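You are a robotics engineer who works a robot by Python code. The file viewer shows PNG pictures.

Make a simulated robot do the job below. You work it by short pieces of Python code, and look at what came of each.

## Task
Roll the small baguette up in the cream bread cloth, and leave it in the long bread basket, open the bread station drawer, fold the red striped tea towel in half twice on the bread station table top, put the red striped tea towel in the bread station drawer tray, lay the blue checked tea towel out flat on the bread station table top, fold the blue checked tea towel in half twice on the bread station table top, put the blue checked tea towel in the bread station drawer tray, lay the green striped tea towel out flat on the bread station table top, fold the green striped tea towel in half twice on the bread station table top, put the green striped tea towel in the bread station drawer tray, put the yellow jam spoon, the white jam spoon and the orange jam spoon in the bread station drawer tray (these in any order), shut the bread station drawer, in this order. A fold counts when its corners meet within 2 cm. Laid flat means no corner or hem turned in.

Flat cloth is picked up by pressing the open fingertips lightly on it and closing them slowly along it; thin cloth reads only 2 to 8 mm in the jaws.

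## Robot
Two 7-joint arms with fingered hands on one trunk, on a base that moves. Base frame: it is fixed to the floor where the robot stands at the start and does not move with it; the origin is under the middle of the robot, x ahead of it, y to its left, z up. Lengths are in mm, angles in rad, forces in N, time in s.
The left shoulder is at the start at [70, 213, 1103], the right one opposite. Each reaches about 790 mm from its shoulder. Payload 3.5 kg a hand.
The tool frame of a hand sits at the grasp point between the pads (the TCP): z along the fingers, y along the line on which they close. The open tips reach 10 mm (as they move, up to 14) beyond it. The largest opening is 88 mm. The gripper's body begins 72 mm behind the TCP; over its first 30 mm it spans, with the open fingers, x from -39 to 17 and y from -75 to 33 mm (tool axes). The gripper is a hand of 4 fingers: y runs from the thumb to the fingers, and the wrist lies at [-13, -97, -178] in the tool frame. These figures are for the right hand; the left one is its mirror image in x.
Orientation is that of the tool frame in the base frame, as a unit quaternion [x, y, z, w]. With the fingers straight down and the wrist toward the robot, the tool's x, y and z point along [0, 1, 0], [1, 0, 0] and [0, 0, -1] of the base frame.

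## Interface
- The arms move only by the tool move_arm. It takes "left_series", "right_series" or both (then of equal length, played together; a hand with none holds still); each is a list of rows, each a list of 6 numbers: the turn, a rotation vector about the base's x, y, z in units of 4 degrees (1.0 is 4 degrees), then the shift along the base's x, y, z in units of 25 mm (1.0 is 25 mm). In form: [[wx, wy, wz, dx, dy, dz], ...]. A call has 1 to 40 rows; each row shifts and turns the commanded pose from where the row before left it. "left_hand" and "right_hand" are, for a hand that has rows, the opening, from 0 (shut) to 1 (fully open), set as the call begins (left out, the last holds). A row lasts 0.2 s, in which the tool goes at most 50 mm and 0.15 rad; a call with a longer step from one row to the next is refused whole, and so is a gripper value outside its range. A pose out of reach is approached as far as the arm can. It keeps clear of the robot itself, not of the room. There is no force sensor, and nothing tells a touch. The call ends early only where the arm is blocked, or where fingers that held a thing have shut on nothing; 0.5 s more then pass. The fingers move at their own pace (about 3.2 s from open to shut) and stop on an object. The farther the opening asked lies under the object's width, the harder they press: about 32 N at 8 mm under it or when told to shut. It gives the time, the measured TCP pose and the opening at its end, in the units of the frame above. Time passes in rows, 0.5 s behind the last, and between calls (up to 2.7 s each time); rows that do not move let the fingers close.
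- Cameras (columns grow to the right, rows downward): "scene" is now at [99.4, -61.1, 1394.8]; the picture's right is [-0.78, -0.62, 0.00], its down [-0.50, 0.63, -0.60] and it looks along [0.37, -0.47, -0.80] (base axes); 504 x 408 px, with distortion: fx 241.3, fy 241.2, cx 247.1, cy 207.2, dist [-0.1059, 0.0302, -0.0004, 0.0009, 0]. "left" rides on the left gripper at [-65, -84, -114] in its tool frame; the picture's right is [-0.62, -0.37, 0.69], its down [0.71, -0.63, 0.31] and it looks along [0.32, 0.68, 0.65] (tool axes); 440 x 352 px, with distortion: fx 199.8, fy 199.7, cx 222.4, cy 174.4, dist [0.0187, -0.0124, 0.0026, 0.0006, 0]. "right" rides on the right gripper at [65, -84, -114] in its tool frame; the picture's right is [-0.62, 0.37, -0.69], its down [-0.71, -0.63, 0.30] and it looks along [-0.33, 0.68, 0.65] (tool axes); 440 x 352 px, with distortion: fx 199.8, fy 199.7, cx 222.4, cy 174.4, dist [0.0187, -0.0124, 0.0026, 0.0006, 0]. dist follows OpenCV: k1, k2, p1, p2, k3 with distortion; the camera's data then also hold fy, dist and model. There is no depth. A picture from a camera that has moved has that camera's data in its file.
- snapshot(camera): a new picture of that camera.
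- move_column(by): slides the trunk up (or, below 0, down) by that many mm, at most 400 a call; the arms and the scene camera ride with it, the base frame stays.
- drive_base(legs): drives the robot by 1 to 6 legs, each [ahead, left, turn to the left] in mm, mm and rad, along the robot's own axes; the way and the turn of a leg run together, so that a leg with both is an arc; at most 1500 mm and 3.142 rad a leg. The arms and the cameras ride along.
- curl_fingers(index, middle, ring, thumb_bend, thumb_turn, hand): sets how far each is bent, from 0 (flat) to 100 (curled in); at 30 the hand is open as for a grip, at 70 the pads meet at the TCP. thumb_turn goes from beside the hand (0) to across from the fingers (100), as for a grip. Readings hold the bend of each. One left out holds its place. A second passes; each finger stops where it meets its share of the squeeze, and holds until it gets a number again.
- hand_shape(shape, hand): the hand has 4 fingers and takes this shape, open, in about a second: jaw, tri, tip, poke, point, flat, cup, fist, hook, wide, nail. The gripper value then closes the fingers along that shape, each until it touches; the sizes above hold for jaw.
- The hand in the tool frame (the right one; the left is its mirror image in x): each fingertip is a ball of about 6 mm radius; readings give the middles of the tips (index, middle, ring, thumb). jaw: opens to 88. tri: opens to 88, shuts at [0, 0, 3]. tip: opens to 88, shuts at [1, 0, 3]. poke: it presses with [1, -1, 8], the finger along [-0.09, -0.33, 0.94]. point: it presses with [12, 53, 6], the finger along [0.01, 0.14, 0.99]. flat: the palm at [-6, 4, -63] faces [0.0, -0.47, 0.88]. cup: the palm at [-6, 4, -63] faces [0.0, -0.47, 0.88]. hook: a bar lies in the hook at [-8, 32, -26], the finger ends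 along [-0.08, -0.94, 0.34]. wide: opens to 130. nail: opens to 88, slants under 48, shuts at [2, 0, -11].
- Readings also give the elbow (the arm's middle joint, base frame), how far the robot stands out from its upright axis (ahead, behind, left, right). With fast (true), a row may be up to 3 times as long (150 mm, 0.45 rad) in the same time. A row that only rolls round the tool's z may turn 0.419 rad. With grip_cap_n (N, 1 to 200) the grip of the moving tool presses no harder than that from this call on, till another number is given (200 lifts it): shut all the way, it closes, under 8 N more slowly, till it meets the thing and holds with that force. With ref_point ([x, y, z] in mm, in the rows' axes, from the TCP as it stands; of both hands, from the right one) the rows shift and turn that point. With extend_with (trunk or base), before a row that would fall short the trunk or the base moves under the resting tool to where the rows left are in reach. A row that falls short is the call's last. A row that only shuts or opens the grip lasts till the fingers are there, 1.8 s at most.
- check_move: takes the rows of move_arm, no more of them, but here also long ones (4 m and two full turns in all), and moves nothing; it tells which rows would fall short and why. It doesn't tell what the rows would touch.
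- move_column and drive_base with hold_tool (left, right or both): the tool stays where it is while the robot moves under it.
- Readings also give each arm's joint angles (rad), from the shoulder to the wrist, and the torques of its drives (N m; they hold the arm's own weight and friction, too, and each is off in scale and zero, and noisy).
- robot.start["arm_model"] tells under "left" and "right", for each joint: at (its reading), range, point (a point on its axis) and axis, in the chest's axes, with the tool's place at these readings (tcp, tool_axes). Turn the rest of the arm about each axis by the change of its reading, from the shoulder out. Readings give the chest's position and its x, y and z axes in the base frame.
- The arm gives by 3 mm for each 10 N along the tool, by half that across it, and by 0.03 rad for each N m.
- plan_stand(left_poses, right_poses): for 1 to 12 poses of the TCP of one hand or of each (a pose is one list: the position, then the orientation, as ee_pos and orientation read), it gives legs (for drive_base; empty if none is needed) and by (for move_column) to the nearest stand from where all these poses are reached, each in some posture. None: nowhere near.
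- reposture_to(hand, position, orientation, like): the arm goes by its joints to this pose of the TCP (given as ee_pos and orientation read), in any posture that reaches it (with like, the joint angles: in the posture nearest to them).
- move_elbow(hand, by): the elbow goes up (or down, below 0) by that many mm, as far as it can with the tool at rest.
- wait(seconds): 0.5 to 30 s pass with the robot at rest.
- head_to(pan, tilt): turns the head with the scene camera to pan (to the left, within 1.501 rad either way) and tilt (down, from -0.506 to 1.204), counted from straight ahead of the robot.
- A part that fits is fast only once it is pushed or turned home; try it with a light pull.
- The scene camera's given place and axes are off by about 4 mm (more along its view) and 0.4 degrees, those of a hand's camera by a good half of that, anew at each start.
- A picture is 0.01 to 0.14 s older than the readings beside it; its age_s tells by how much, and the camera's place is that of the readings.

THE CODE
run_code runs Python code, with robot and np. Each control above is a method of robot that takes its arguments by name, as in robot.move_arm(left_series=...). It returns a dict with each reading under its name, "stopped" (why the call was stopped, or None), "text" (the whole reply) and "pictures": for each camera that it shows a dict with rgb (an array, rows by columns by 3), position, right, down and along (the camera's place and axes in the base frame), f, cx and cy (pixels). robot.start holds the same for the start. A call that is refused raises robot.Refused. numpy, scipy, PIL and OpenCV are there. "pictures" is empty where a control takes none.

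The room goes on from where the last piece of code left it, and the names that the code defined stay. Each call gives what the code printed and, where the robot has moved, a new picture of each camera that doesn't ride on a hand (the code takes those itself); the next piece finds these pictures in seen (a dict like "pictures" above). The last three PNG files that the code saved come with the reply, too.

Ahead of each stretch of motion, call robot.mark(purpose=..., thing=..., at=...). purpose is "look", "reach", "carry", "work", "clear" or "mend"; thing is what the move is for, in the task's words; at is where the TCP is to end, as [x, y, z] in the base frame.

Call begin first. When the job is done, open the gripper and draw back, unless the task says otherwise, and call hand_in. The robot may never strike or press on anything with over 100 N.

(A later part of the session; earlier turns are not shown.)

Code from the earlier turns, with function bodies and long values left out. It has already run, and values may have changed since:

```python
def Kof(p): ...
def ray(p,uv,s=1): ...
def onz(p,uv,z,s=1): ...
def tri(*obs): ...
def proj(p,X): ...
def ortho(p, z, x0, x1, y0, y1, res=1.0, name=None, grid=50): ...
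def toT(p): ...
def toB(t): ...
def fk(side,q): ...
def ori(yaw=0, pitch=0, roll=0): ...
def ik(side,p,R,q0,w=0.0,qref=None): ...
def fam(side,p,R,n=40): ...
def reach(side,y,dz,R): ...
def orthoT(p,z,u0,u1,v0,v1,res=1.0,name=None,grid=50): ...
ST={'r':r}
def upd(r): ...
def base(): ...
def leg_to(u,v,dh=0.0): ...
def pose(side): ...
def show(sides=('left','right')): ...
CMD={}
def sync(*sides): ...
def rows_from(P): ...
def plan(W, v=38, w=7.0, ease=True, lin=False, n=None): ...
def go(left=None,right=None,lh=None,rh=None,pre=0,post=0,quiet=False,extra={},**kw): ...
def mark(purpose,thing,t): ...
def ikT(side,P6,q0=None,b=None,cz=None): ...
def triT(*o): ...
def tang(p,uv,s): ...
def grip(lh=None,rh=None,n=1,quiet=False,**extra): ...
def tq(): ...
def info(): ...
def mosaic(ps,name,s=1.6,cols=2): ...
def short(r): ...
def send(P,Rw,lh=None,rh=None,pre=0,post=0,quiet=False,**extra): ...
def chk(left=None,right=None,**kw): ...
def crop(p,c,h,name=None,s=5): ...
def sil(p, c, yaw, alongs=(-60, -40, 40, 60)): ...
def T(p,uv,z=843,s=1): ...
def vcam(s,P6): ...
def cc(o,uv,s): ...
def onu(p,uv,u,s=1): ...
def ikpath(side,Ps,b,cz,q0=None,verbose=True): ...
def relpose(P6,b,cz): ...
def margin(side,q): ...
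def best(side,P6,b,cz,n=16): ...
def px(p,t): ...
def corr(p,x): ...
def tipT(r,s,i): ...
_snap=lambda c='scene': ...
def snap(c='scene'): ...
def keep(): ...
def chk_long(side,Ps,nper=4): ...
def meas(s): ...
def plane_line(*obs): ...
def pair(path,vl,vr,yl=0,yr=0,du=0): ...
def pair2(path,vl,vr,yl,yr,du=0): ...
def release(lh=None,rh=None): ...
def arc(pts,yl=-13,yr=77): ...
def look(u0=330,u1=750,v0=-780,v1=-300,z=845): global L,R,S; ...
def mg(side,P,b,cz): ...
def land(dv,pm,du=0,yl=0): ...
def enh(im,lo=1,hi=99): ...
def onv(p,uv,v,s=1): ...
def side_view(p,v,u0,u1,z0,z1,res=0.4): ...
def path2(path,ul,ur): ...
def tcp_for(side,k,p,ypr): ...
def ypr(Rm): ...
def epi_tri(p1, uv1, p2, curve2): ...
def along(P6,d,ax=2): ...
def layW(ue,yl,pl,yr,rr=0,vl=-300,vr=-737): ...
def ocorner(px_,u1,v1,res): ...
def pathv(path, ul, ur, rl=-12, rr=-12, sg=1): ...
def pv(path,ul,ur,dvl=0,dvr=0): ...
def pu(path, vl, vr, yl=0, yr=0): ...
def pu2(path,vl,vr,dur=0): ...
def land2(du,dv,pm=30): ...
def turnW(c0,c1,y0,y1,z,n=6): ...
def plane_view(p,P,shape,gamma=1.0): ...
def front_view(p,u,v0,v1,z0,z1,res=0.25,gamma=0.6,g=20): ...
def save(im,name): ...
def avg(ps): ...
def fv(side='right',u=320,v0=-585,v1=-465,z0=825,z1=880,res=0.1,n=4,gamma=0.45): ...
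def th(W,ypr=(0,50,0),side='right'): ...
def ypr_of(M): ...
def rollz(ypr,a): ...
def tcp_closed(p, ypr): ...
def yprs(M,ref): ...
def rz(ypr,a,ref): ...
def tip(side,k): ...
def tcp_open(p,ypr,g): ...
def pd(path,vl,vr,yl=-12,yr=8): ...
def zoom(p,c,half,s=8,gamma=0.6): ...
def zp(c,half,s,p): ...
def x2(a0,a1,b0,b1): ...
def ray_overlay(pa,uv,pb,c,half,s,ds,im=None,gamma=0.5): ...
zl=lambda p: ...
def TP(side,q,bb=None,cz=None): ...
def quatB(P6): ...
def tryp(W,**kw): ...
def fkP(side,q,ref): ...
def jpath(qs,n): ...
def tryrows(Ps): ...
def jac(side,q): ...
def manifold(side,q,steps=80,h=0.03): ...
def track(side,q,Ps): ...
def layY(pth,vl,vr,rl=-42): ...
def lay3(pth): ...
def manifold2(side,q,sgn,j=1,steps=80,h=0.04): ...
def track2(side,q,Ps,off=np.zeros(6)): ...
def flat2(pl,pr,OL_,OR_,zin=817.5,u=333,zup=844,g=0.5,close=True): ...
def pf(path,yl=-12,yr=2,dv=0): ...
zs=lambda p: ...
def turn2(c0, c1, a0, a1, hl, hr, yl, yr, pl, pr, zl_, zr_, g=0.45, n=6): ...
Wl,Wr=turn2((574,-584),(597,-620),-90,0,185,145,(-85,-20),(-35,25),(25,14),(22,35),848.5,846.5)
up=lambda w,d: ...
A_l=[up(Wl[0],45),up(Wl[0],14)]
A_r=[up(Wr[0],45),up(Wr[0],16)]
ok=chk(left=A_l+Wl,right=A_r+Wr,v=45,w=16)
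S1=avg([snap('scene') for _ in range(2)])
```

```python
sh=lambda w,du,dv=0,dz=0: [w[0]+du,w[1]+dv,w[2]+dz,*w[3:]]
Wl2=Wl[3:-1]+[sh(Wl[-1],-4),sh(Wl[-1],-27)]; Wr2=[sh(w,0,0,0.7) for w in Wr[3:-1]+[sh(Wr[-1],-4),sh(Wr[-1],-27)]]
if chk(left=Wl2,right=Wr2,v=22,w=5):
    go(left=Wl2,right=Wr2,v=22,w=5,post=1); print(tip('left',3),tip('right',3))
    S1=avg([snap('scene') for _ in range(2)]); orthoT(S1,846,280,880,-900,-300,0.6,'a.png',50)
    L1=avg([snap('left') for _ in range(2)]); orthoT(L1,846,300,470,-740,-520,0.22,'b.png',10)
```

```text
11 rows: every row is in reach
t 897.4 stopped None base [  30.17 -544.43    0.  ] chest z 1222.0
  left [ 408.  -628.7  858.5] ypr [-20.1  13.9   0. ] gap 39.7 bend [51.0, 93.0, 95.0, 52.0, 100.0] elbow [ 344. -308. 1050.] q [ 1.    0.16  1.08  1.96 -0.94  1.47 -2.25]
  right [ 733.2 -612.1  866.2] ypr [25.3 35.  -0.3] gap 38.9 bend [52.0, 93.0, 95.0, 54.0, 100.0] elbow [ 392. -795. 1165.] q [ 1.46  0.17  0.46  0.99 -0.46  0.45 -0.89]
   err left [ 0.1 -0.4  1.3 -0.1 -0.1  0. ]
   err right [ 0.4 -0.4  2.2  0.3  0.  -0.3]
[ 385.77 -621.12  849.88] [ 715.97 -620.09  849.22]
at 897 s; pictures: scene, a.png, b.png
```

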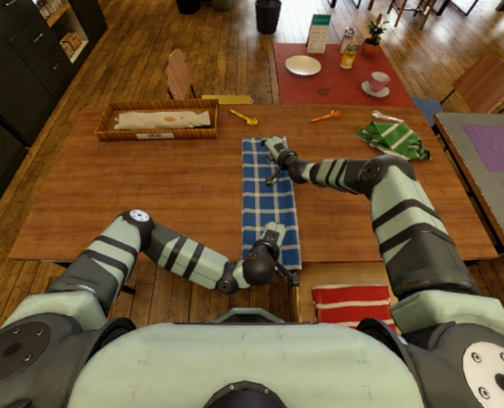

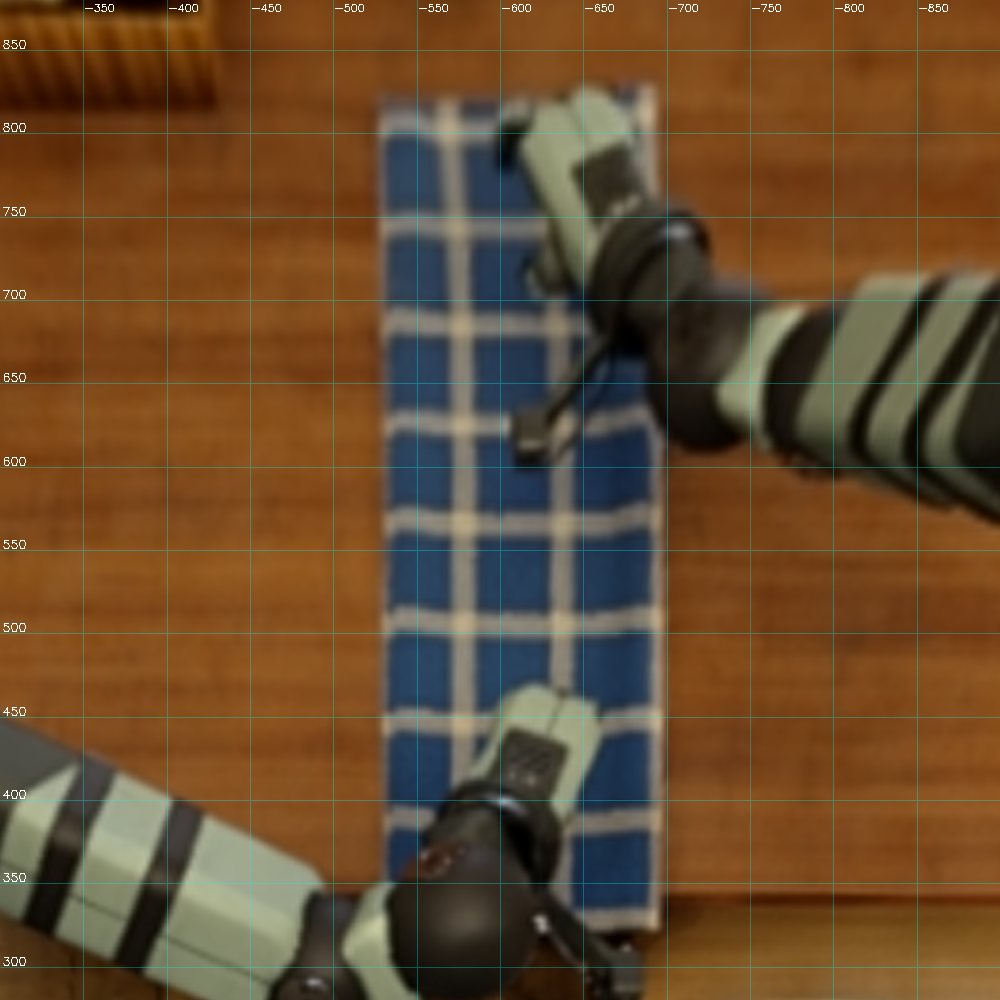

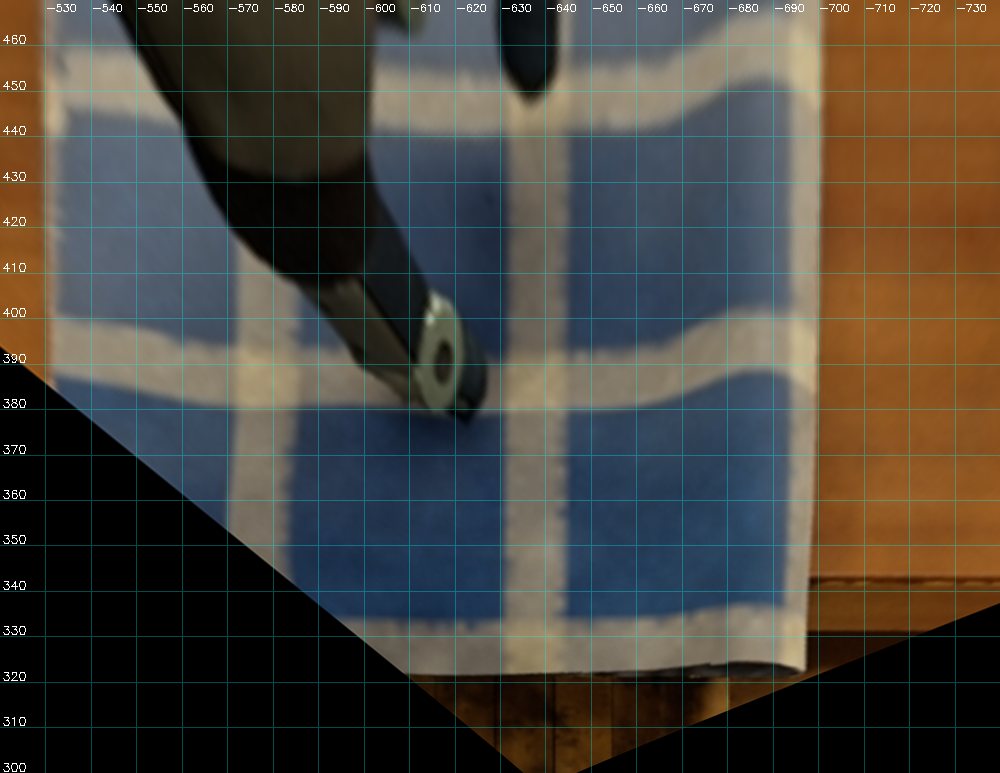

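```python
OLg=(-15,48,0); ORg=(13,48,0)
for b in ([-170,-580,0],[-200,-580,0],[-200,-613,0],[-230,-590,0]):
    print(b,[mg('left',tcp_open(p,OLg,0.5),b,1223) for p in ([300,-545,820],[333,-545,845])],[mg('right',tcp_open(p,ORg,0.5),b,1223) for p in ([300,-682,820],[333,-682,845])],
      [ (mg('left',[u,-545,z,-15,p,0],b,1223),mg('right',[u,-682,z,13,p,0],b,1223)) for u,z,p in ((440,965,30),(520,1045,22),(565,1088,20))])
def campos(side,P): return np.array(P[:3])+ori(*P[3:])@np.array([65 if side=='right' else -65,-84,-114])
for p in (48,20,0): print(p,campos('left',[333,-545,850,-15,p,0]).round(),campos('right',[333,-682,850,13,p,0]).round())
b=[130,-545,0]
for bb_ in ([130,-545,0],[170,-545,0]):
    print(bb_,[(mg('left',[u,-545,z,-22,p,0],bb_,1223),mg('right',[u,-682,z,20,p,0],bb_,1223)) for u,z,p in ((565,1088,15),(650,1010,10),(750,915,5),(808,860,3))])
```

```text
[-170, -580, 0] [0.23, 0.3] [0.32, 0.39] [(0.76, 0.7), (0.79, 0.92), (0.63, 0.78)]
[-200, -580, 0] [0.23, 0.48] [0.28, 0.54] [(0.9, 0.83), (0.72, 0.88), (0.48, 0.67)]
[-200, -613, 0] [0.31, 0.36] [0.43, 0.33] [(0.86, 0.86), (0.56, 0.77), (0.57, 0.58)]
[-230, -590, 0] [0.19, 0.38] [0.32, 0.56] [(0.89, 0.88), (0.61, 0.75), (0.22, 0.39)]
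48 [ 180. -571.  864.] [ 181. -650.  864.]
20 [ 202. -577.  928.] [ 203. -645.  928.]
0 [ 235. -586.  964.] [ 237. -638.  964.]
[130, -545, 0] [(0.18, -1), (0.58, 0.43), (0.68, 0.9), (0.4, 0.78)]
[170, -545, 0] [(0.05, -1), (0.43, 0.27), (0.72, 0.82), (0.58, 0.84)]
at 897 s; pictures: none, as the robot has not moved
```

```python
for bu in (70,95,120):
    bb_=[bu,-545,0]
    print(bu,'apex',[(p,mg('left',[580,-545,1078,-20,p,0],bb_,1223),mg('right',[580,-682,1078,y,p,0],bb_,1223)) for p,y in ((0,16),(8,12))],
      'end',[(p,mg('left',[808,-545,860,-22,p,0],bb_,1223),mg('right',[808,-682,860,14,p,0],bb_,1223)) for p in (3,12,20)])
```

```text
70 apex [(0, 0.56, 0.3), (8, 0.41, 0.35)] end [(3, -1, -1), (12, -1, 0.51), (20, -1, 0.68)]
95 apex [(0, 0.56, 0.37), (8, 0.43, 0.27)] end [(3, -1, 0.52), (12, 0.33, 0.71), (20, 0.49, 0.73)]
120 apex [(0, 0.47, 0.27), (8, 0.32, 0.17)] end [(3, 0.28, 0.72), (12, 0.51, 0.85), (20, 0.6, 0.87)]
at 897 s; pictures: none, as the robot has not moved
```

```python
mark('reach','blue checked tea towel',[322,-682,843])
l=CMD['left']; r_=CMD['right']
Wl=[[l[0],l[1]+2,885,-20,14,0],[470,-560,920,-18,20,0],[540,-505,925,-16,30,0]]
Wr=[[r_[0]-2,r_[1],890,24,35,0],[660,-645,925,16,35,0],[540,-655,925,8,32,0]]
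if chk(left=Wl,right=Wr,v=45,w=10):
    go(left=Wl,right=Wr,lh=0.5,rh=0.5,v=45,w=10)
    r=upd(robot.drive_base(legs=[leg_to(-190,-585)])); sync(); show()
    Wl=[tcp_open(p,o,0.5) for p,o in (([298,-545,880],(-15,42,0)),([297,-545,840],OLg),([303,-545,820],OLg))]
    Wr=[tcp_open(p,o,0.5) for p,o in (([298,-682,880],(10,42,0)),([297,-682,840],ORg),([303,-682,820],ORg))]
    ok=chk(left=Wl,right=Wr,v=24,w=7)
```

```text
8 rows: every row is in reach
t 900.0 stopped None base [  30.17 -544.43    0.  ] chest z 1222.5
  left [ 539.6 -504.9  926.3] ypr [-15.9  30.3  -0.2] gap 44.9 bend [50.0, 93.0, 95.0, 49.0, 100.0] elbow [ 285. -177. 1045.] q [ 0.79  0.65  1.6   2.05 -0.67  1.02 -2.4 ]
  right [ 540.3 -654.5  926. ] ypr [ 8.1 32.   0. ] gap 44.1 bend [50.0, 93.0, 95.0, 50.0, 100.0] elbow [ 390. -811. 1275.] q [ 1.85  0.2   0.18  2.12 -0.84  1.33 -1.15]
   err left [-0.4  0.1  1.3  0.1  0.3 -0.2]
   err right [0.3 0.5 1.  0.1 0.  0. ]
t 902.3 stopped None base [-189.7  -589.25    0.  ] chest z 1222.4
  left [ 318.3 -545.1  926. ] ypr [-16.   30.1  -0.1] gap 44.9 bend [50.0, 93.0, 95.0, 49.0, 100.0] elbow [  63. -216. 1045.] q [ 0.79  0.64  1.6   2.05 -0.67  1.02 -2.4 ]
  right [ 319.1 -694.   925.3] ypr [ 8.1 32.   0. ] gap 44.1 bend [50.0, 93.0, 95.0, 50.0, 100.0] elbow [ 169. -851. 1275.] q [ 1.85  0.2   0.18  2.11 -0.83  1.33 -1.15]
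6 rows: every row is in reach
at 902 s; pictures: scene
```

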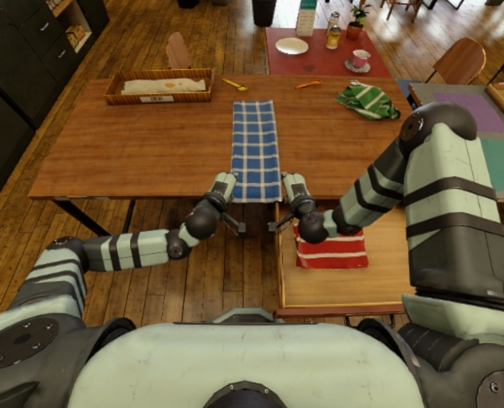

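```python
qr=np.array(ST['r']['right_joint angles'])
for q in manifold2('right',qr,1,steps=110)[::10]: print(q.round(2),fk('right',q)[2][3].round())
bb=base(); cz=ST['r']['chest position'][2]
p,R=relpose(Wr[-1],bb,cz)
for el,q in fam('right',p,R,30)[::3]: print(q.round(2),margin('right',q).round(2),el.round())
```

```text
[ 1.85  0.2   0.18  2.11 -0.83  1.33 -1.15] [ 354. -265.   53.]
[ 1.76  0.29  0.24  2.1  -1.04  1.3  -1.45] [ 352. -289.   29.]
[ 1.65  0.43  0.39  2.09 -1.15  1.24 -1.75] [ 342. -324.   -4.]
[ 1.49  0.58  0.62  2.09 -1.16  1.18 -1.99] [ 322. -358.  -43.]
[ 1.3   0.69  0.88  2.09 -1.1   1.11 -2.17] [ 295. -382.  -81.]
[ 1.08  0.76  1.16  2.1  -1.03  1.05 -2.32] [ 267. -395. -118.]
[ 0.85  0.78  1.44  2.11 -0.95  1.01 -2.45] [ 238. -399. -152.]
[ 0.62  0.76  1.73  2.11 -0.85  0.96 -2.57] [ 208. -394. -185.]
[ 0.4   0.69  2.01  2.12 -0.75  0.92 -2.7 ] [ 175. -380. -218.]
[ 0.21  0.57  2.27  2.13 -0.63  0.88 -2.83] [ 140. -353. -249.]
[ 0.05  0.4   2.52  2.13 -0.48  0.84 -2.98] [ 105. -310. -276.]
[-0.07  0.18  2.73  2.14 -0.32  0.81 -3.14] [  75. -253. -293.]
[ 0.63  0.59  1.34  1.63 -1.19  0.45 -2.41] 0.28 [ 218. -351. -213.]
[ 0.86  0.51  0.96  1.59 -1.39  0.63 -2.28] 0.08 [ 262. -334. -187.]
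[ 1.32 -0.01  0.51  1.57  1.45  1.84  0.9 ] 0.02 [ 347. -193.  -97.]
[ 1.37 -0.04  0.44  1.62  1.26  1.79  0.78] 0.2 [ 351. -185.  -84.]
[ 1.41 -0.38 -0.38  1.65 -1.08  1.76 -0.73] 0.02 [ 338. -111.  -70.]
at 902 s; pictures: none, as the robot has not moved
```

```python
r=upd(robot.move_elbow(hand='right',by=-190)); show(('right',))
if chk(left=Wl,right=Wr,v=24,w=7):
    go(left=Wl,right=Wr,v=24,w=7,post=1)
    print(tip('left',3),tip('right',3))
    save(fv('right',322,-715,-605,805,870),'a.png'); save(fv('left',322,-620,-510,805,870),'b.png')
```

```text
t 904.4 stopped None base [-189.7  -589.25    0.  ] chest z 1223.0
  right [ 318.6 -695.3  925.6] ypr [ 8.4 31.8 -0.1] gap 44.1 bend [50.0, 93.0, 95.0, 50.0, 100.0] elbow [  68. -985. 1089.] q [ 0.98  0.78  1.29  2.1  -0.97  1.03 -2.37]
6 rows: every row is in reach
t 906.6 stopped None base [-189.7  -589.25    0.  ] chest z 1222.5
  left [ 319.3 -549.   843. ] ypr [-15.1  48.    0. ] gap 44.7 bend [50.0, 93.0, 95.0, 49.0, 100.0] elbow [  37. -264.  993.] q [ 0.61  0.46  1.38  1.59 -1.17  0.46 -2.48]
  right [ 318.9 -678.8  842.9] ypr [12.9 47.9  0.1] gap 44.1 bend [50.0, 93.0, 95.0, 50.0, 100.0] elbow [  43. -940. 1019.] q [ 0.71  0.6   1.22  1.64 -1.25  0.49 -2.37]
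   err left [-0.   0.3  0.5 -0.1  0.   0. ]
   err right [-0.5 -0.6  0.4 -0.1 -0.1  0.1]
[ 302.28 -544.77  819.62] [ 301.93 -683.02  819.35]
at 907 s; pictures: scene, a.png, b.png
```

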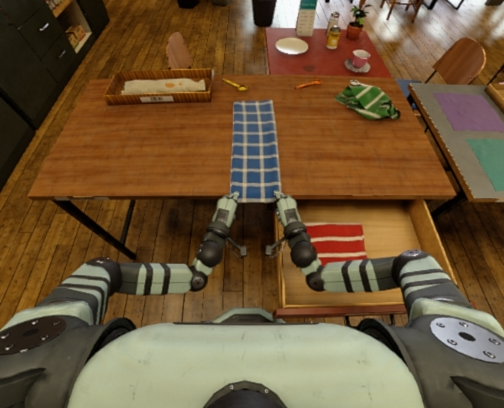

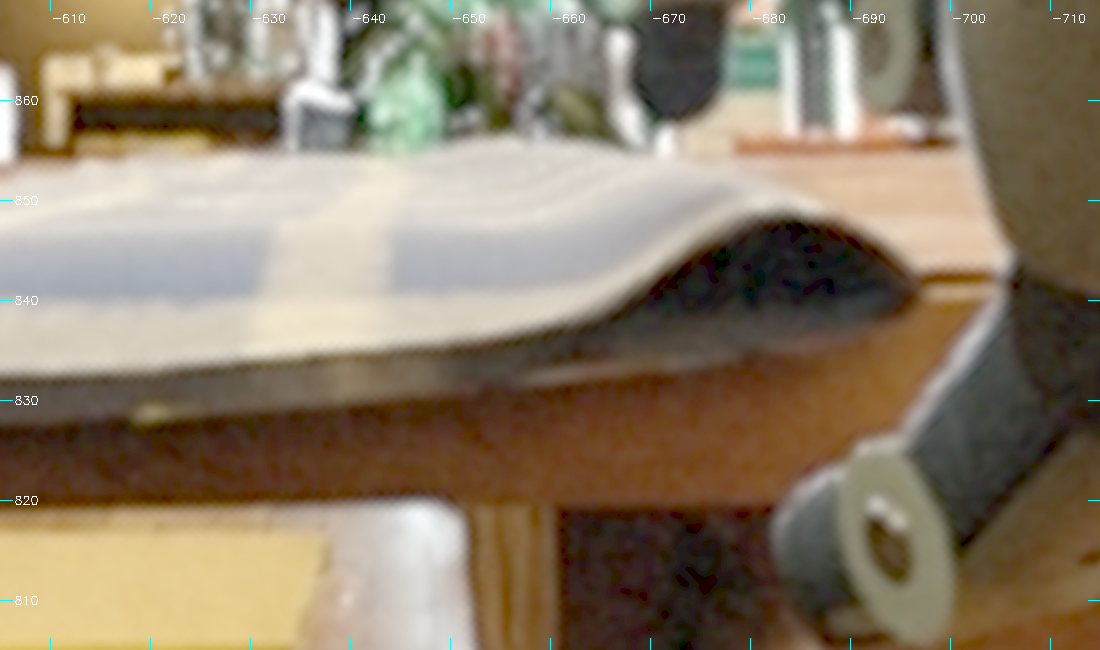

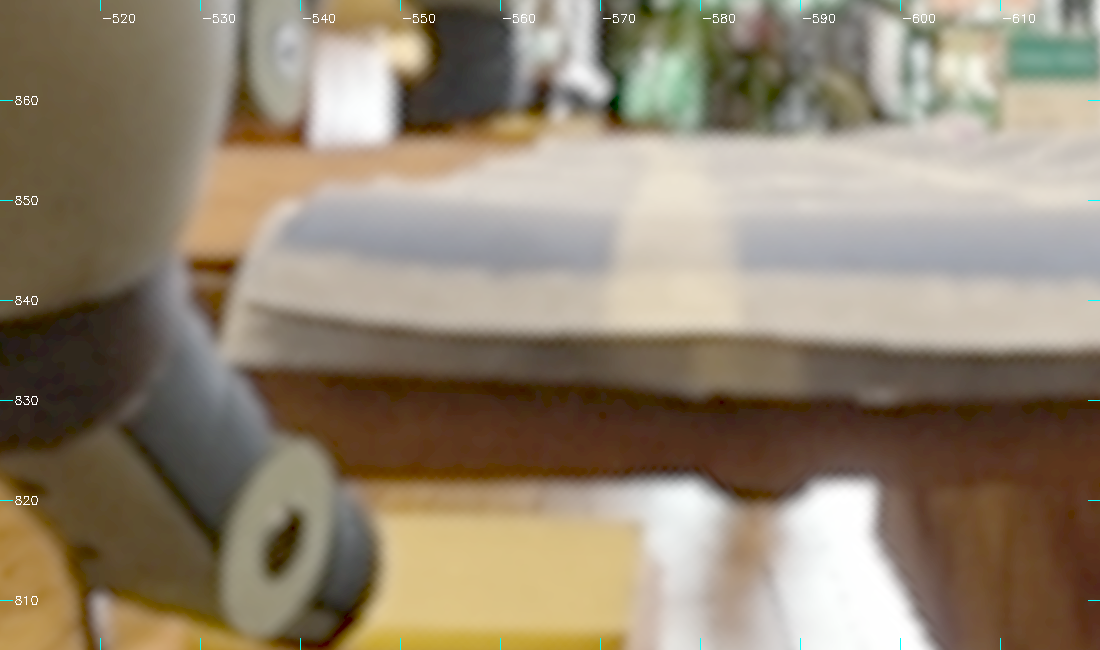

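```python
Wl,Wr=flat2(-547,-680,OLg,ORg,zin=818.5,u=334.5,zup=843)
if chk(left=Wl,right=Wr,v=11):
    go(left=Wl,right=Wr,v=11,post=1)
    print(tip('left',3),tip('right',3))
    save(fv('right',323,-715,-605,815,880),'a.png'); save(fv('left',323,-620,-510,815,880),'b.png')
```

```text
7 rows: every row is in reach
t 908.4 stopped None base [-189.7  -589.25    0.  ] chest z 1222.6
  left [ 350.8 -550.7  865.7] ypr [-15.1  47.9  -0.1] gap 44.7 bend [50.0, 93.0, 95.0, 49.0, 100.0] elbow [  53. -263. 1006.] q [ 0.68  0.47  1.43  1.6  -1.07  0.52 -2.44]
  right [ 349.4 -677.3  865.6] ypr [12.9 47.9  0.1] gap 44.1 bend [50.0, 93.0, 95.0, 50.0, 100.0] elbow [  60. -942. 1036.] q [ 0.8   0.61  1.24  1.65 -1.16  0.55 -2.32]
   err left [ 0.   0.6  0.2 -0.1 -0.1 -0.1]
   err right [-0.5 -1.1  0.1 -0.1 -0.1  0.1]
[ 333.8  -546.45  842.35] [ 332.41 -681.45  842.05]
at 908 s; pictures: scene, a.png, b.png
```

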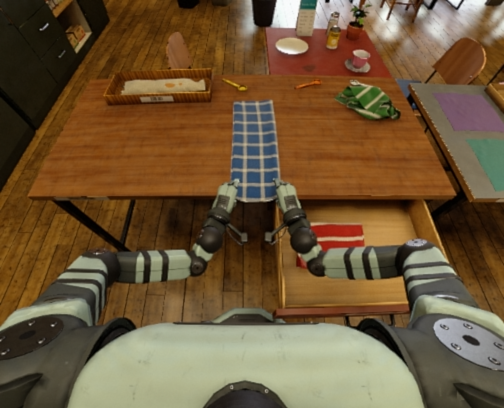

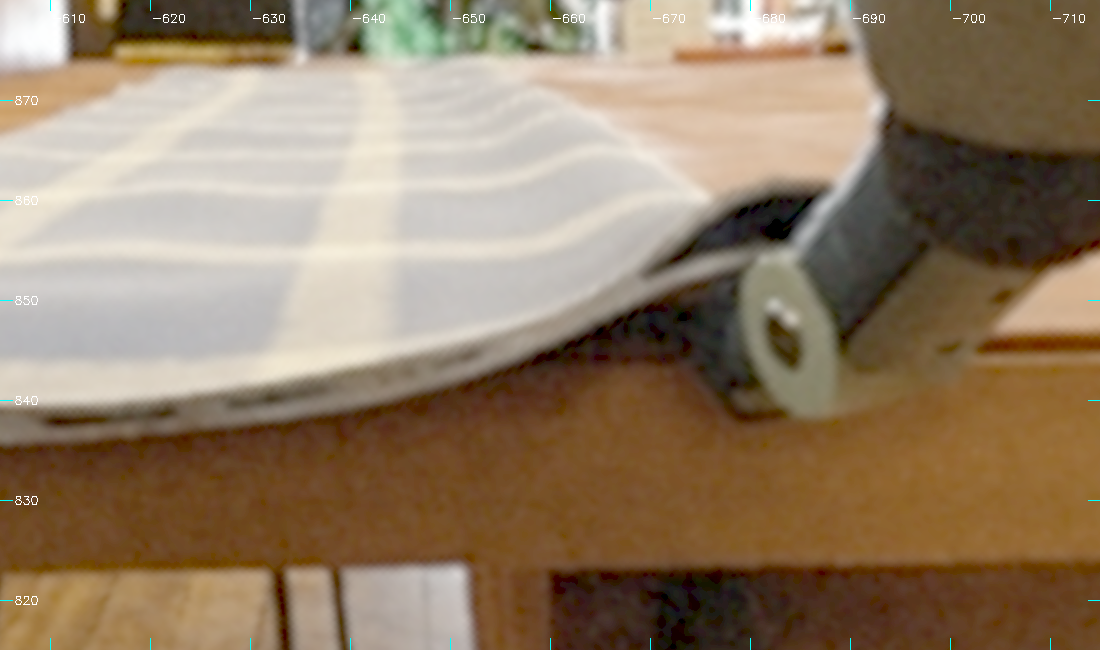

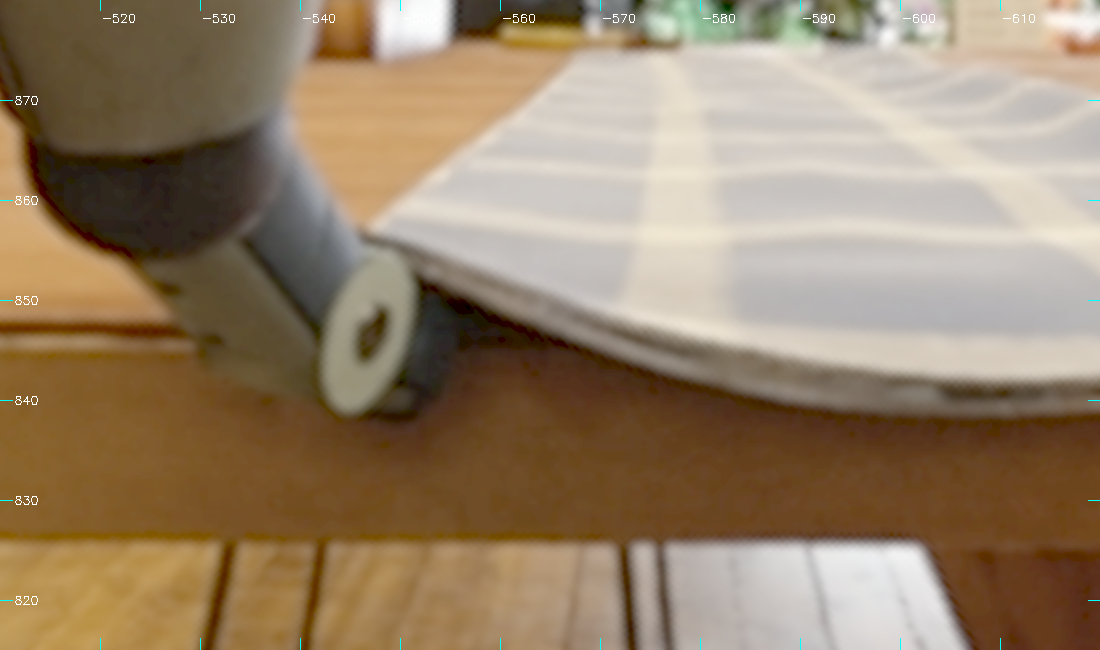

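```python
go(left=[tcp_closed([334.5,-547,845],OLg)],right=[tcp_closed([334.5,-680,845],ORg)],lh=0,rh=0,n=8,post=3,extra=dict(grip_cap_n=8),quiet=True)
grip(lh=0,rh=0,grip_cap_n=8)
save(fv('right',325,-715,-605,815,880),'a.png'); save(fv('left',325,-620,-510,815,880),'b.png')
S1=avg([snap('scene') for _ in range(3)]); orthoT(S1,846,290,860,-800,-430,0.55,'c.png',20)
```

```text
t 911.8 stopped None base [-189.7  -589.25    0.  ] chest z 1222.6
  left [ 335.5 -546.4  851.8] ypr [-15.1  47.9  -0.1] gap 0.0 bend [65.0, 99.0, 100.0, 70.0, 100.0] elbow [  45. -262. 1000.] q [ 0.65  0.47  1.4   1.59 -1.12  0.48 -2.45]
  right [ 335.1 -680.3  851.6] ypr [12.9 47.9  0.1] gap 0.0 bend [70.0, 97.0, 98.0, 70.0, 100.0] elbow [  53. -941. 1028.] q [ 0.76  0.6   1.22  1.64 -1.21  0.52 -2.33]
   tips [[-1.5, 5.8, 4.6], [6.6, -3.4, -48.0], [21.2, -5.7, -52.8], [0.8, -5.8, 3.7]] err [-0.1  0.9  0.4 -0.1 -0.1 -0.1]
   tips [[6.0, 2.4, 3.6], [-6.2, -2.7, -44.0], [-20.2, -5.9, -50.3], [-0.2, -9.0, 3.0]] err [-0.4 -0.5  0.2 -0.1 -0.1  0.1]
at 912 s; pictures: scene, a.png, b.png, c.png
```

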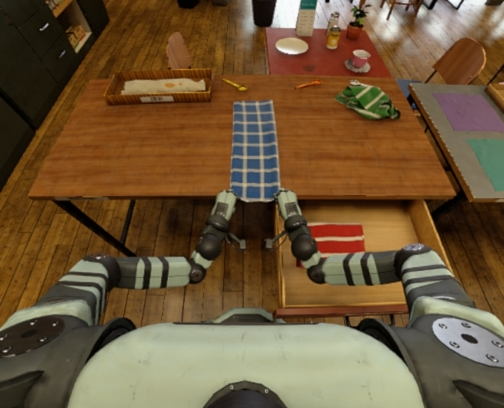

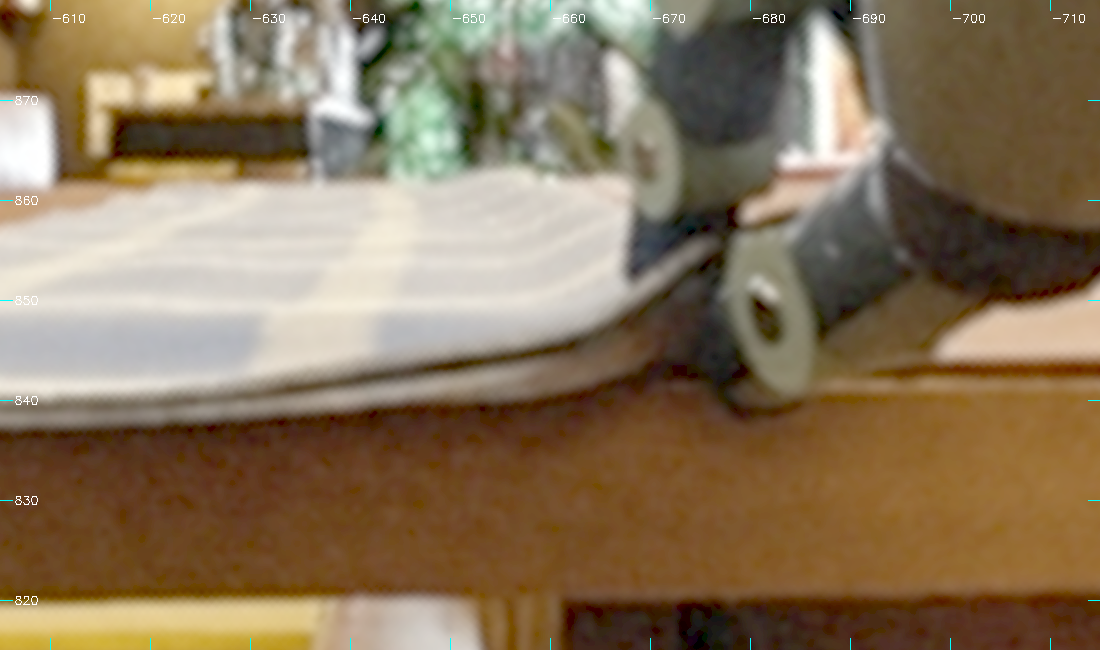

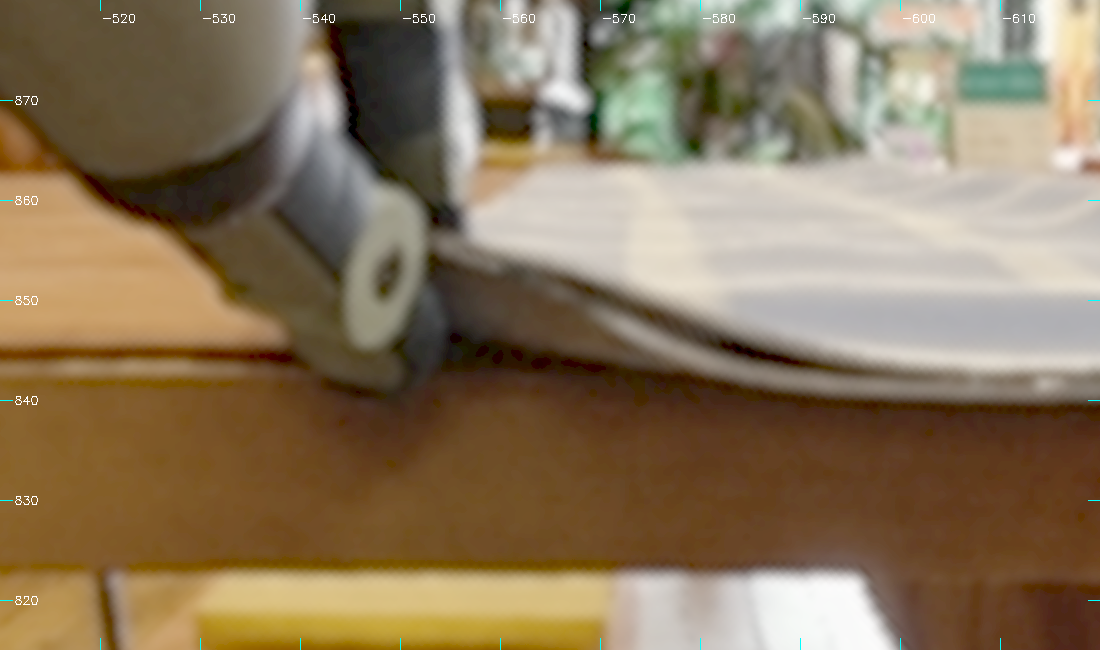

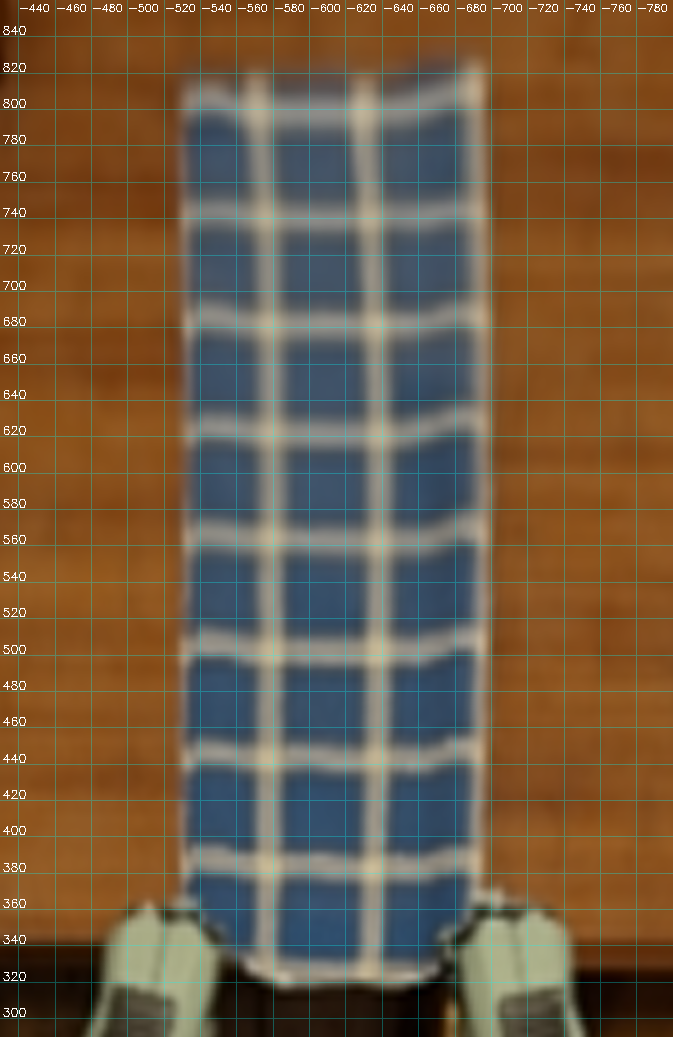

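```python
vl,vr=CMD['left'][1],CMD['right'][1]; print(vl,vr)
def pf2(path): return dict(left=[[u,vl+dv,z,yl,p,0] for u,dv,z,p,yl,yr in path],right=[[u,vr+dv,z,yr,p,0] for u,dv,z,p,yl,yr in path])
W=pf2([(345,0,878,44,-15,13),(395,0,942,32,-16,13),(465,0,1012,20,-18,14),(545,0,1084,10,-19,15)])
mark('work','blue checked tea towel',[805,vr,860])
if chk(**W,v=30,w=7):
    go(**W,v=30,w=7,post=2)
    print(ST['r']['left_fingertips'],ST['r']['right_fingertips'])
    S1=snap('scene'); L1=snap('left'); R1=snap('right')
    save(zoom(S1,(256,130),70,7),'a.png')
    save(zoom(L1,(280,200),150,3.5),'b.png')
    save(zoom(R1,(160,200),150,3.5),'c.png')
```

```text
-547.2793204758664 -679.7572302474067
12 rows: every row is in reach
t 915.7 stopped None base [-189.7  -589.25    0.  ] chest z 1222.0
  left [ 544.4 -546.5 1083.7] ypr [-19.   10.4   0.1] gap 0.0 bend [65.0, 100.0, 100.0, 70.0, 100.0] elbow [ 179. -373. 1232.] q [ 1.55  0.08  2.14  0.6   0.95  0.5  -1.77]
  right [ 544.5 -680.  1084.1] ypr [14.8  9.8 -0. ] gap 0.0 bend [70.0, 100.0, 100.0, 70.0, 100.0] elbow [ 175. -837. 1243.] q [ 1.61  0.23  1.9   0.74  0.98  0.36 -1.54]
   err left [-0.6  0.7 -0.3 -0.   0.4  0.1]
   err right [-0.5 -0.3  0.1 -0.2 -0.2 -0. ]
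[[-1.5, 5.8, 4.6], [7.8, -2.2, -48.3], [21.7, -4.2, -54.5], [0.8, -5.8, 3.7]] [[6.1, 0.9, 3.5], [-6.7, -2.3, -49.8], [-21.7, -3.8, -54.1], [-1.1, -6.9, 2.1]]
at 916 s; pictures: scene, a.png, b.png, c.png
```

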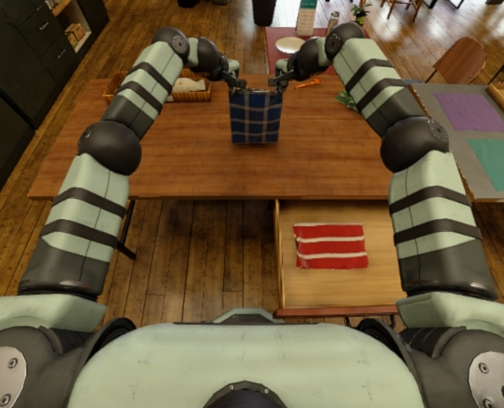

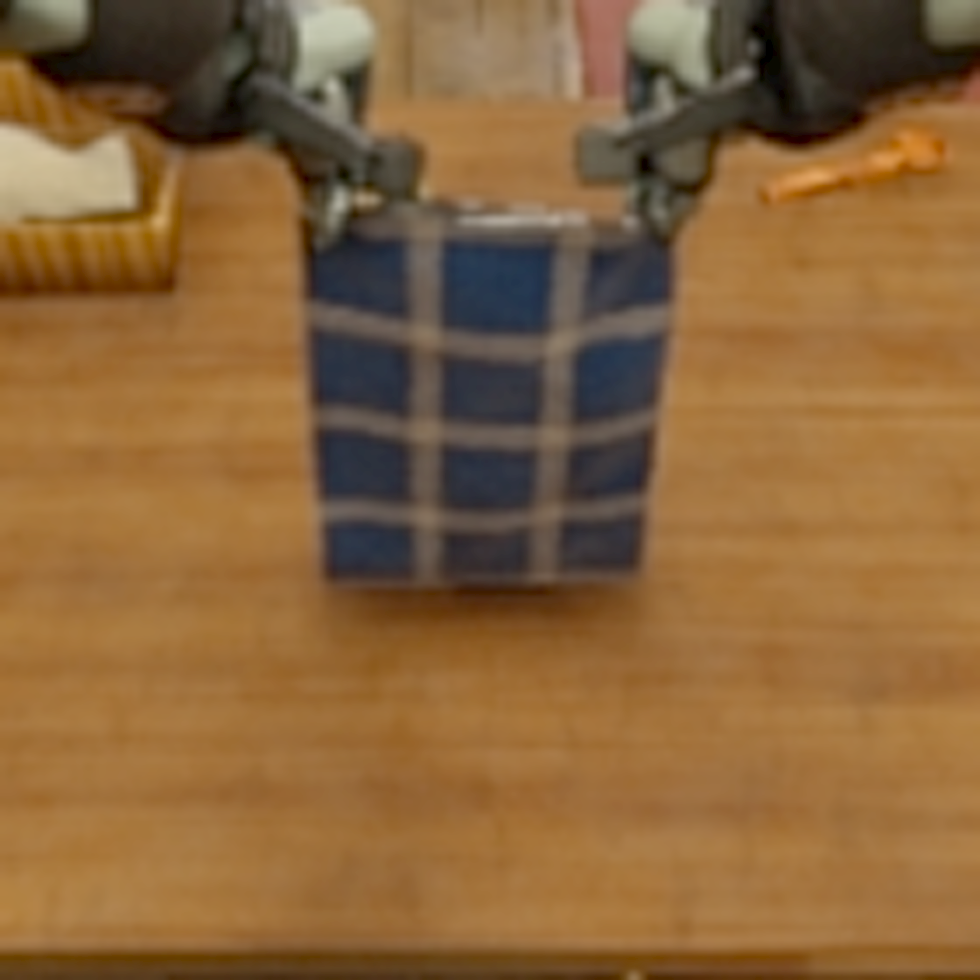

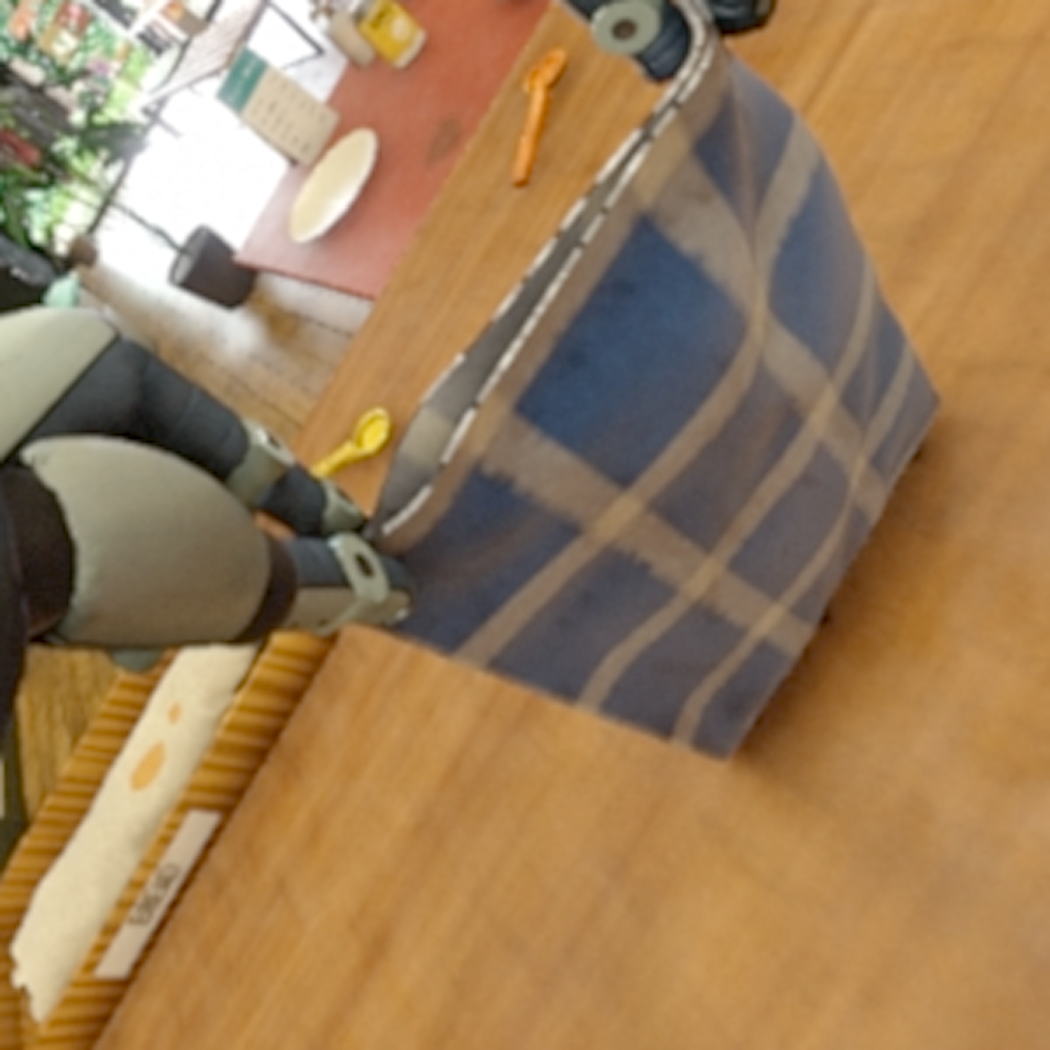

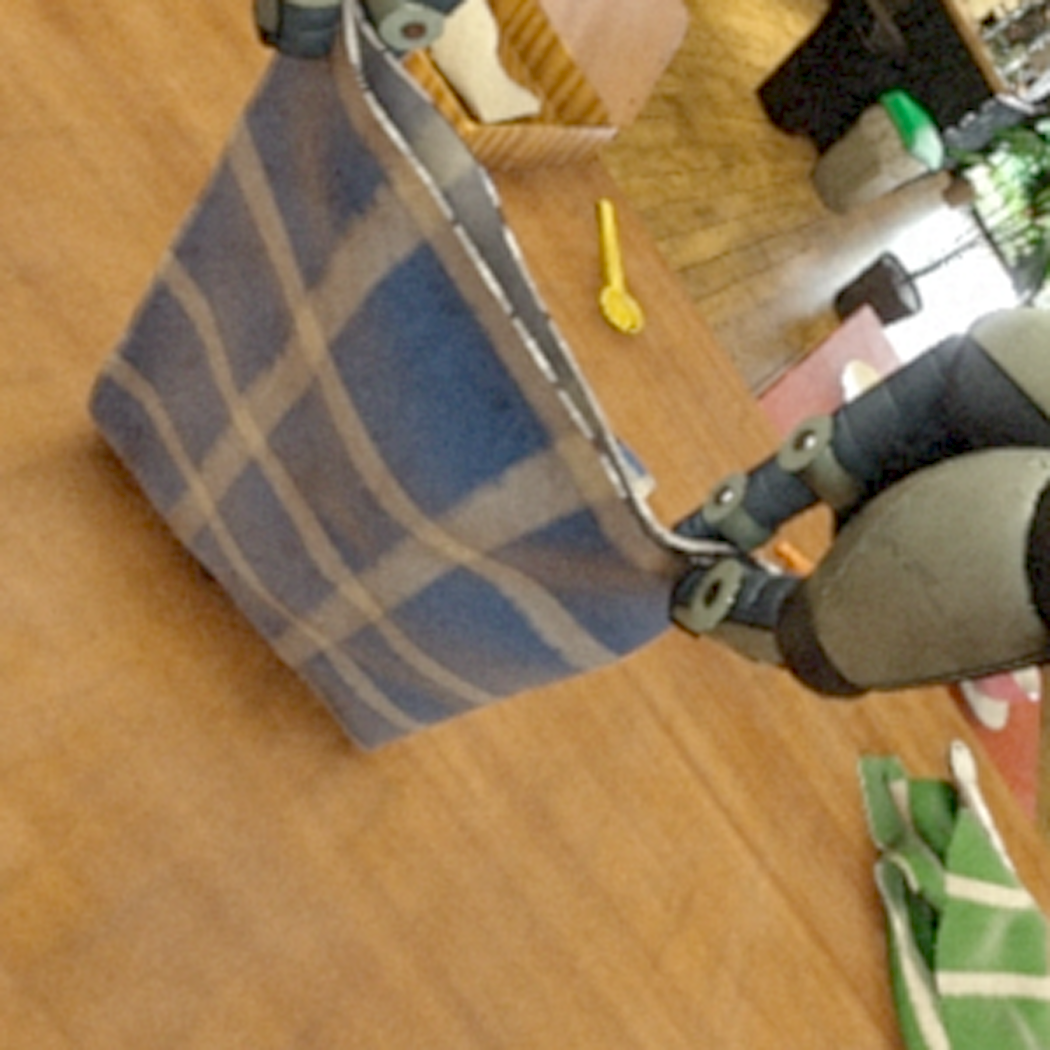

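```python
print(T(R1,zp((160,200),150,3.5,(655,485)),850), [T(S1,zp((256,130),70,7,p),850) for p in ((328,585),(640,582))])
W=pf2([(560,0,1088,3,-20,16)])
go(**W,v=15,w=5,quiet=True) if False else None
r=upd(robot.drive_base(legs=[leg_to(60,-545)],hold_tool='both')); sync(); show()
print(r['left_fingertips'],r['right_fingertips'])
S1=avg([snap('scene') for _ in range(2)]); orthoT(S1,846,450,900,-800,-430,0.5,'a.png',20)
```

```text
[ 819.7 -696.9  850. ] [array([ 563.1, -535.8,  850. ]), array([ 564.4, -699.3,  850. ])]
t 922.2 stopped None base [  60.81 -540.3    -0.  ] chest z 1222.2
  left [ 543.2 -546.4 1084.4] ypr [-18.8  10.2   0.4] gap 0.0 bend [65.0, 100.0, 100.0, 70.0, 100.0] elbow [ 412. -257. 1290.] q [ 1.8   0.34  1.68  2.04  1.48  0.54 -0.21]
  right [ 543.2 -680.4 1083.7] ypr [15. 10. -0.] gap 0.0 bend [70.0, 100.0, 100.0, 70.0, 100.0] elbow [ 348. -954. 1246.] q [ 1.64  0.84  1.89  2.26  1.47  0.48 -0.48]
[[-1.5, 5.8, 4.6], [7.8, -2.2, -48.3], [21.7, -4.2, -54.5], [0.8, -5.8, 3.7]] [[6.1, 0.9, 3.5], [-6.7, -2.3, -49.8], [-21.7, -3.8, -54.1], [-1.1, -6.9, 2.1]]
at 922 s; pictures: scene, a.png
```

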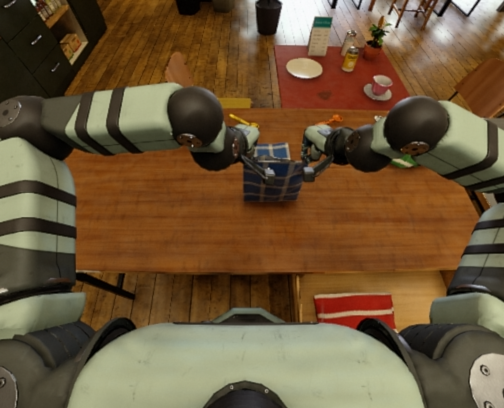

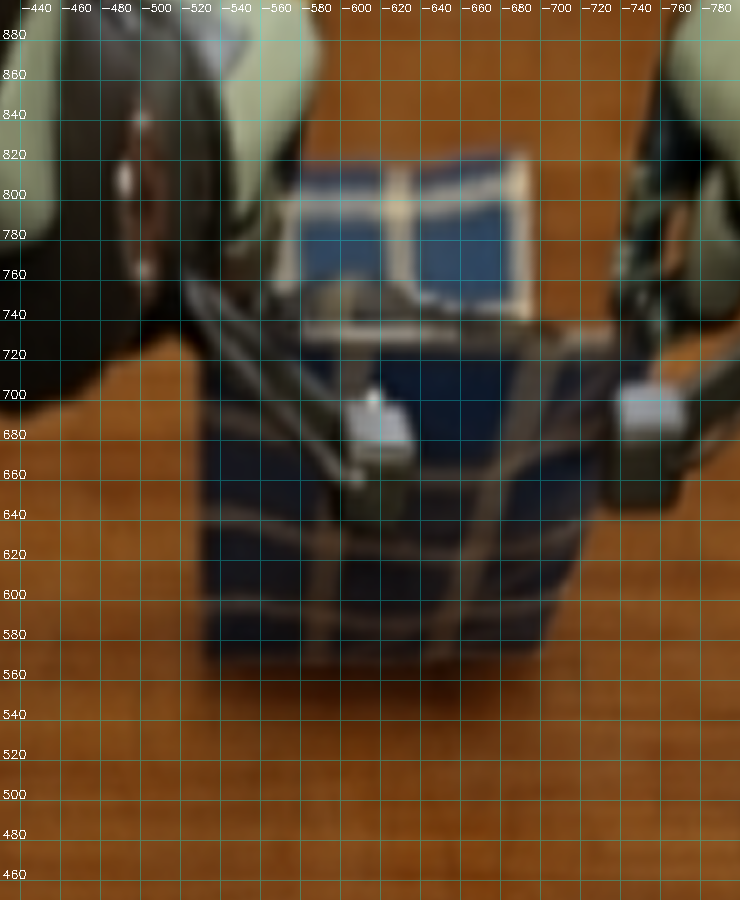

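```python
r=upd(robot.drive_base(legs=[leg_to(116,-542)])); sync(); show()
W=pf2([(625,0,1050,8,-20,15),(690,0,975,8,-21,15),(745,0,918,9,-22,15),(775,0,890,10,-22,15)])
if chk(**W,v=28,w=7):
    go(**W,v=28,w=7,post=2)
    print(ST['r']['left_fingertips'],ST['r']['right_fingertips'])
    S1=avg([snap('scene') for _ in range(2)]); L1=avg([snap('left') for _ in range(2)]); R1=avg([snap('right') for _ in range(2)])
    orthoT(S1,849,500,900,-800,-430,0.45,'a.png',20)
    orthoT(L1,849,690,860,-720,-500,0.22,'b.png',10)
    orthoT(R1,849,690,860,-720,-500,0.22,'c.png',10)
```

```text
t 923.8 stopped None base [ 122.71 -539.53    0.  ] chest z 1222.2
  left [ 600.8 -546.4 1083.9] ypr [-18.6  10.2   0.2] gap 0.0 bend [65.0, 100.0, 100.0, 70.0, 100.0] elbow [ 469. -258. 1290.] q [ 1.8   0.34  1.68  2.04  1.48  0.54 -0.21]
  right [ 600.9 -680.7 1082.9] ypr [15.1  9.9 -0.1] gap 0.0 bend [70.0, 100.0, 100.0, 70.0, 100.0] elbow [ 404. -956. 1246.] q [ 1.64  0.84  1.89  2.26  1.48  0.48 -0.48]
11 rows: every row is in reach
t 928.0 stopped None base [ 122.51 -539.57    0.  ] chest z 1222.3
  left [ 775.5 -548.1  889.5] ypr [-22.3  10.1   0.3] gap 0.0 bend [65.0, 100.0, 100.0, 70.0, 100.0] elbow [ 480. -302. 1179.] q [ 1.45  0.18  1.25  1.1   0.49  0.37 -1.14]
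  right [ 775.8 -679.2  890.6] ypr [15.   9.8 -0.2] gap 0.0 bend [70.0, 100.0, 100.0, 70.0, 100.0] elbow [ 446. -890. 1164.] q [ 1.36  0.57  1.46  1.31  0.51  0.43 -1.32]
   err left [ 0.5 -0.8 -0.5 -0.3  0.1  0.3]
   err right [ 0.8  0.6  0.6 -0.  -0.2 -0.2]
[[-1.5, 5.8, 4.6], [7.8, -2.2, -48.3], [21.7, -4.2, -54.5], [0.8, -5.8, 3.7]] [[6.1, 0.9, 3.5], [-6.7, -2.3, -49.8], [-21.7, -3.8, -54.1], [-1.1, -6.9, 2.1]]
at 928 s; pictures: scene, a.png, b.png, c.png
```

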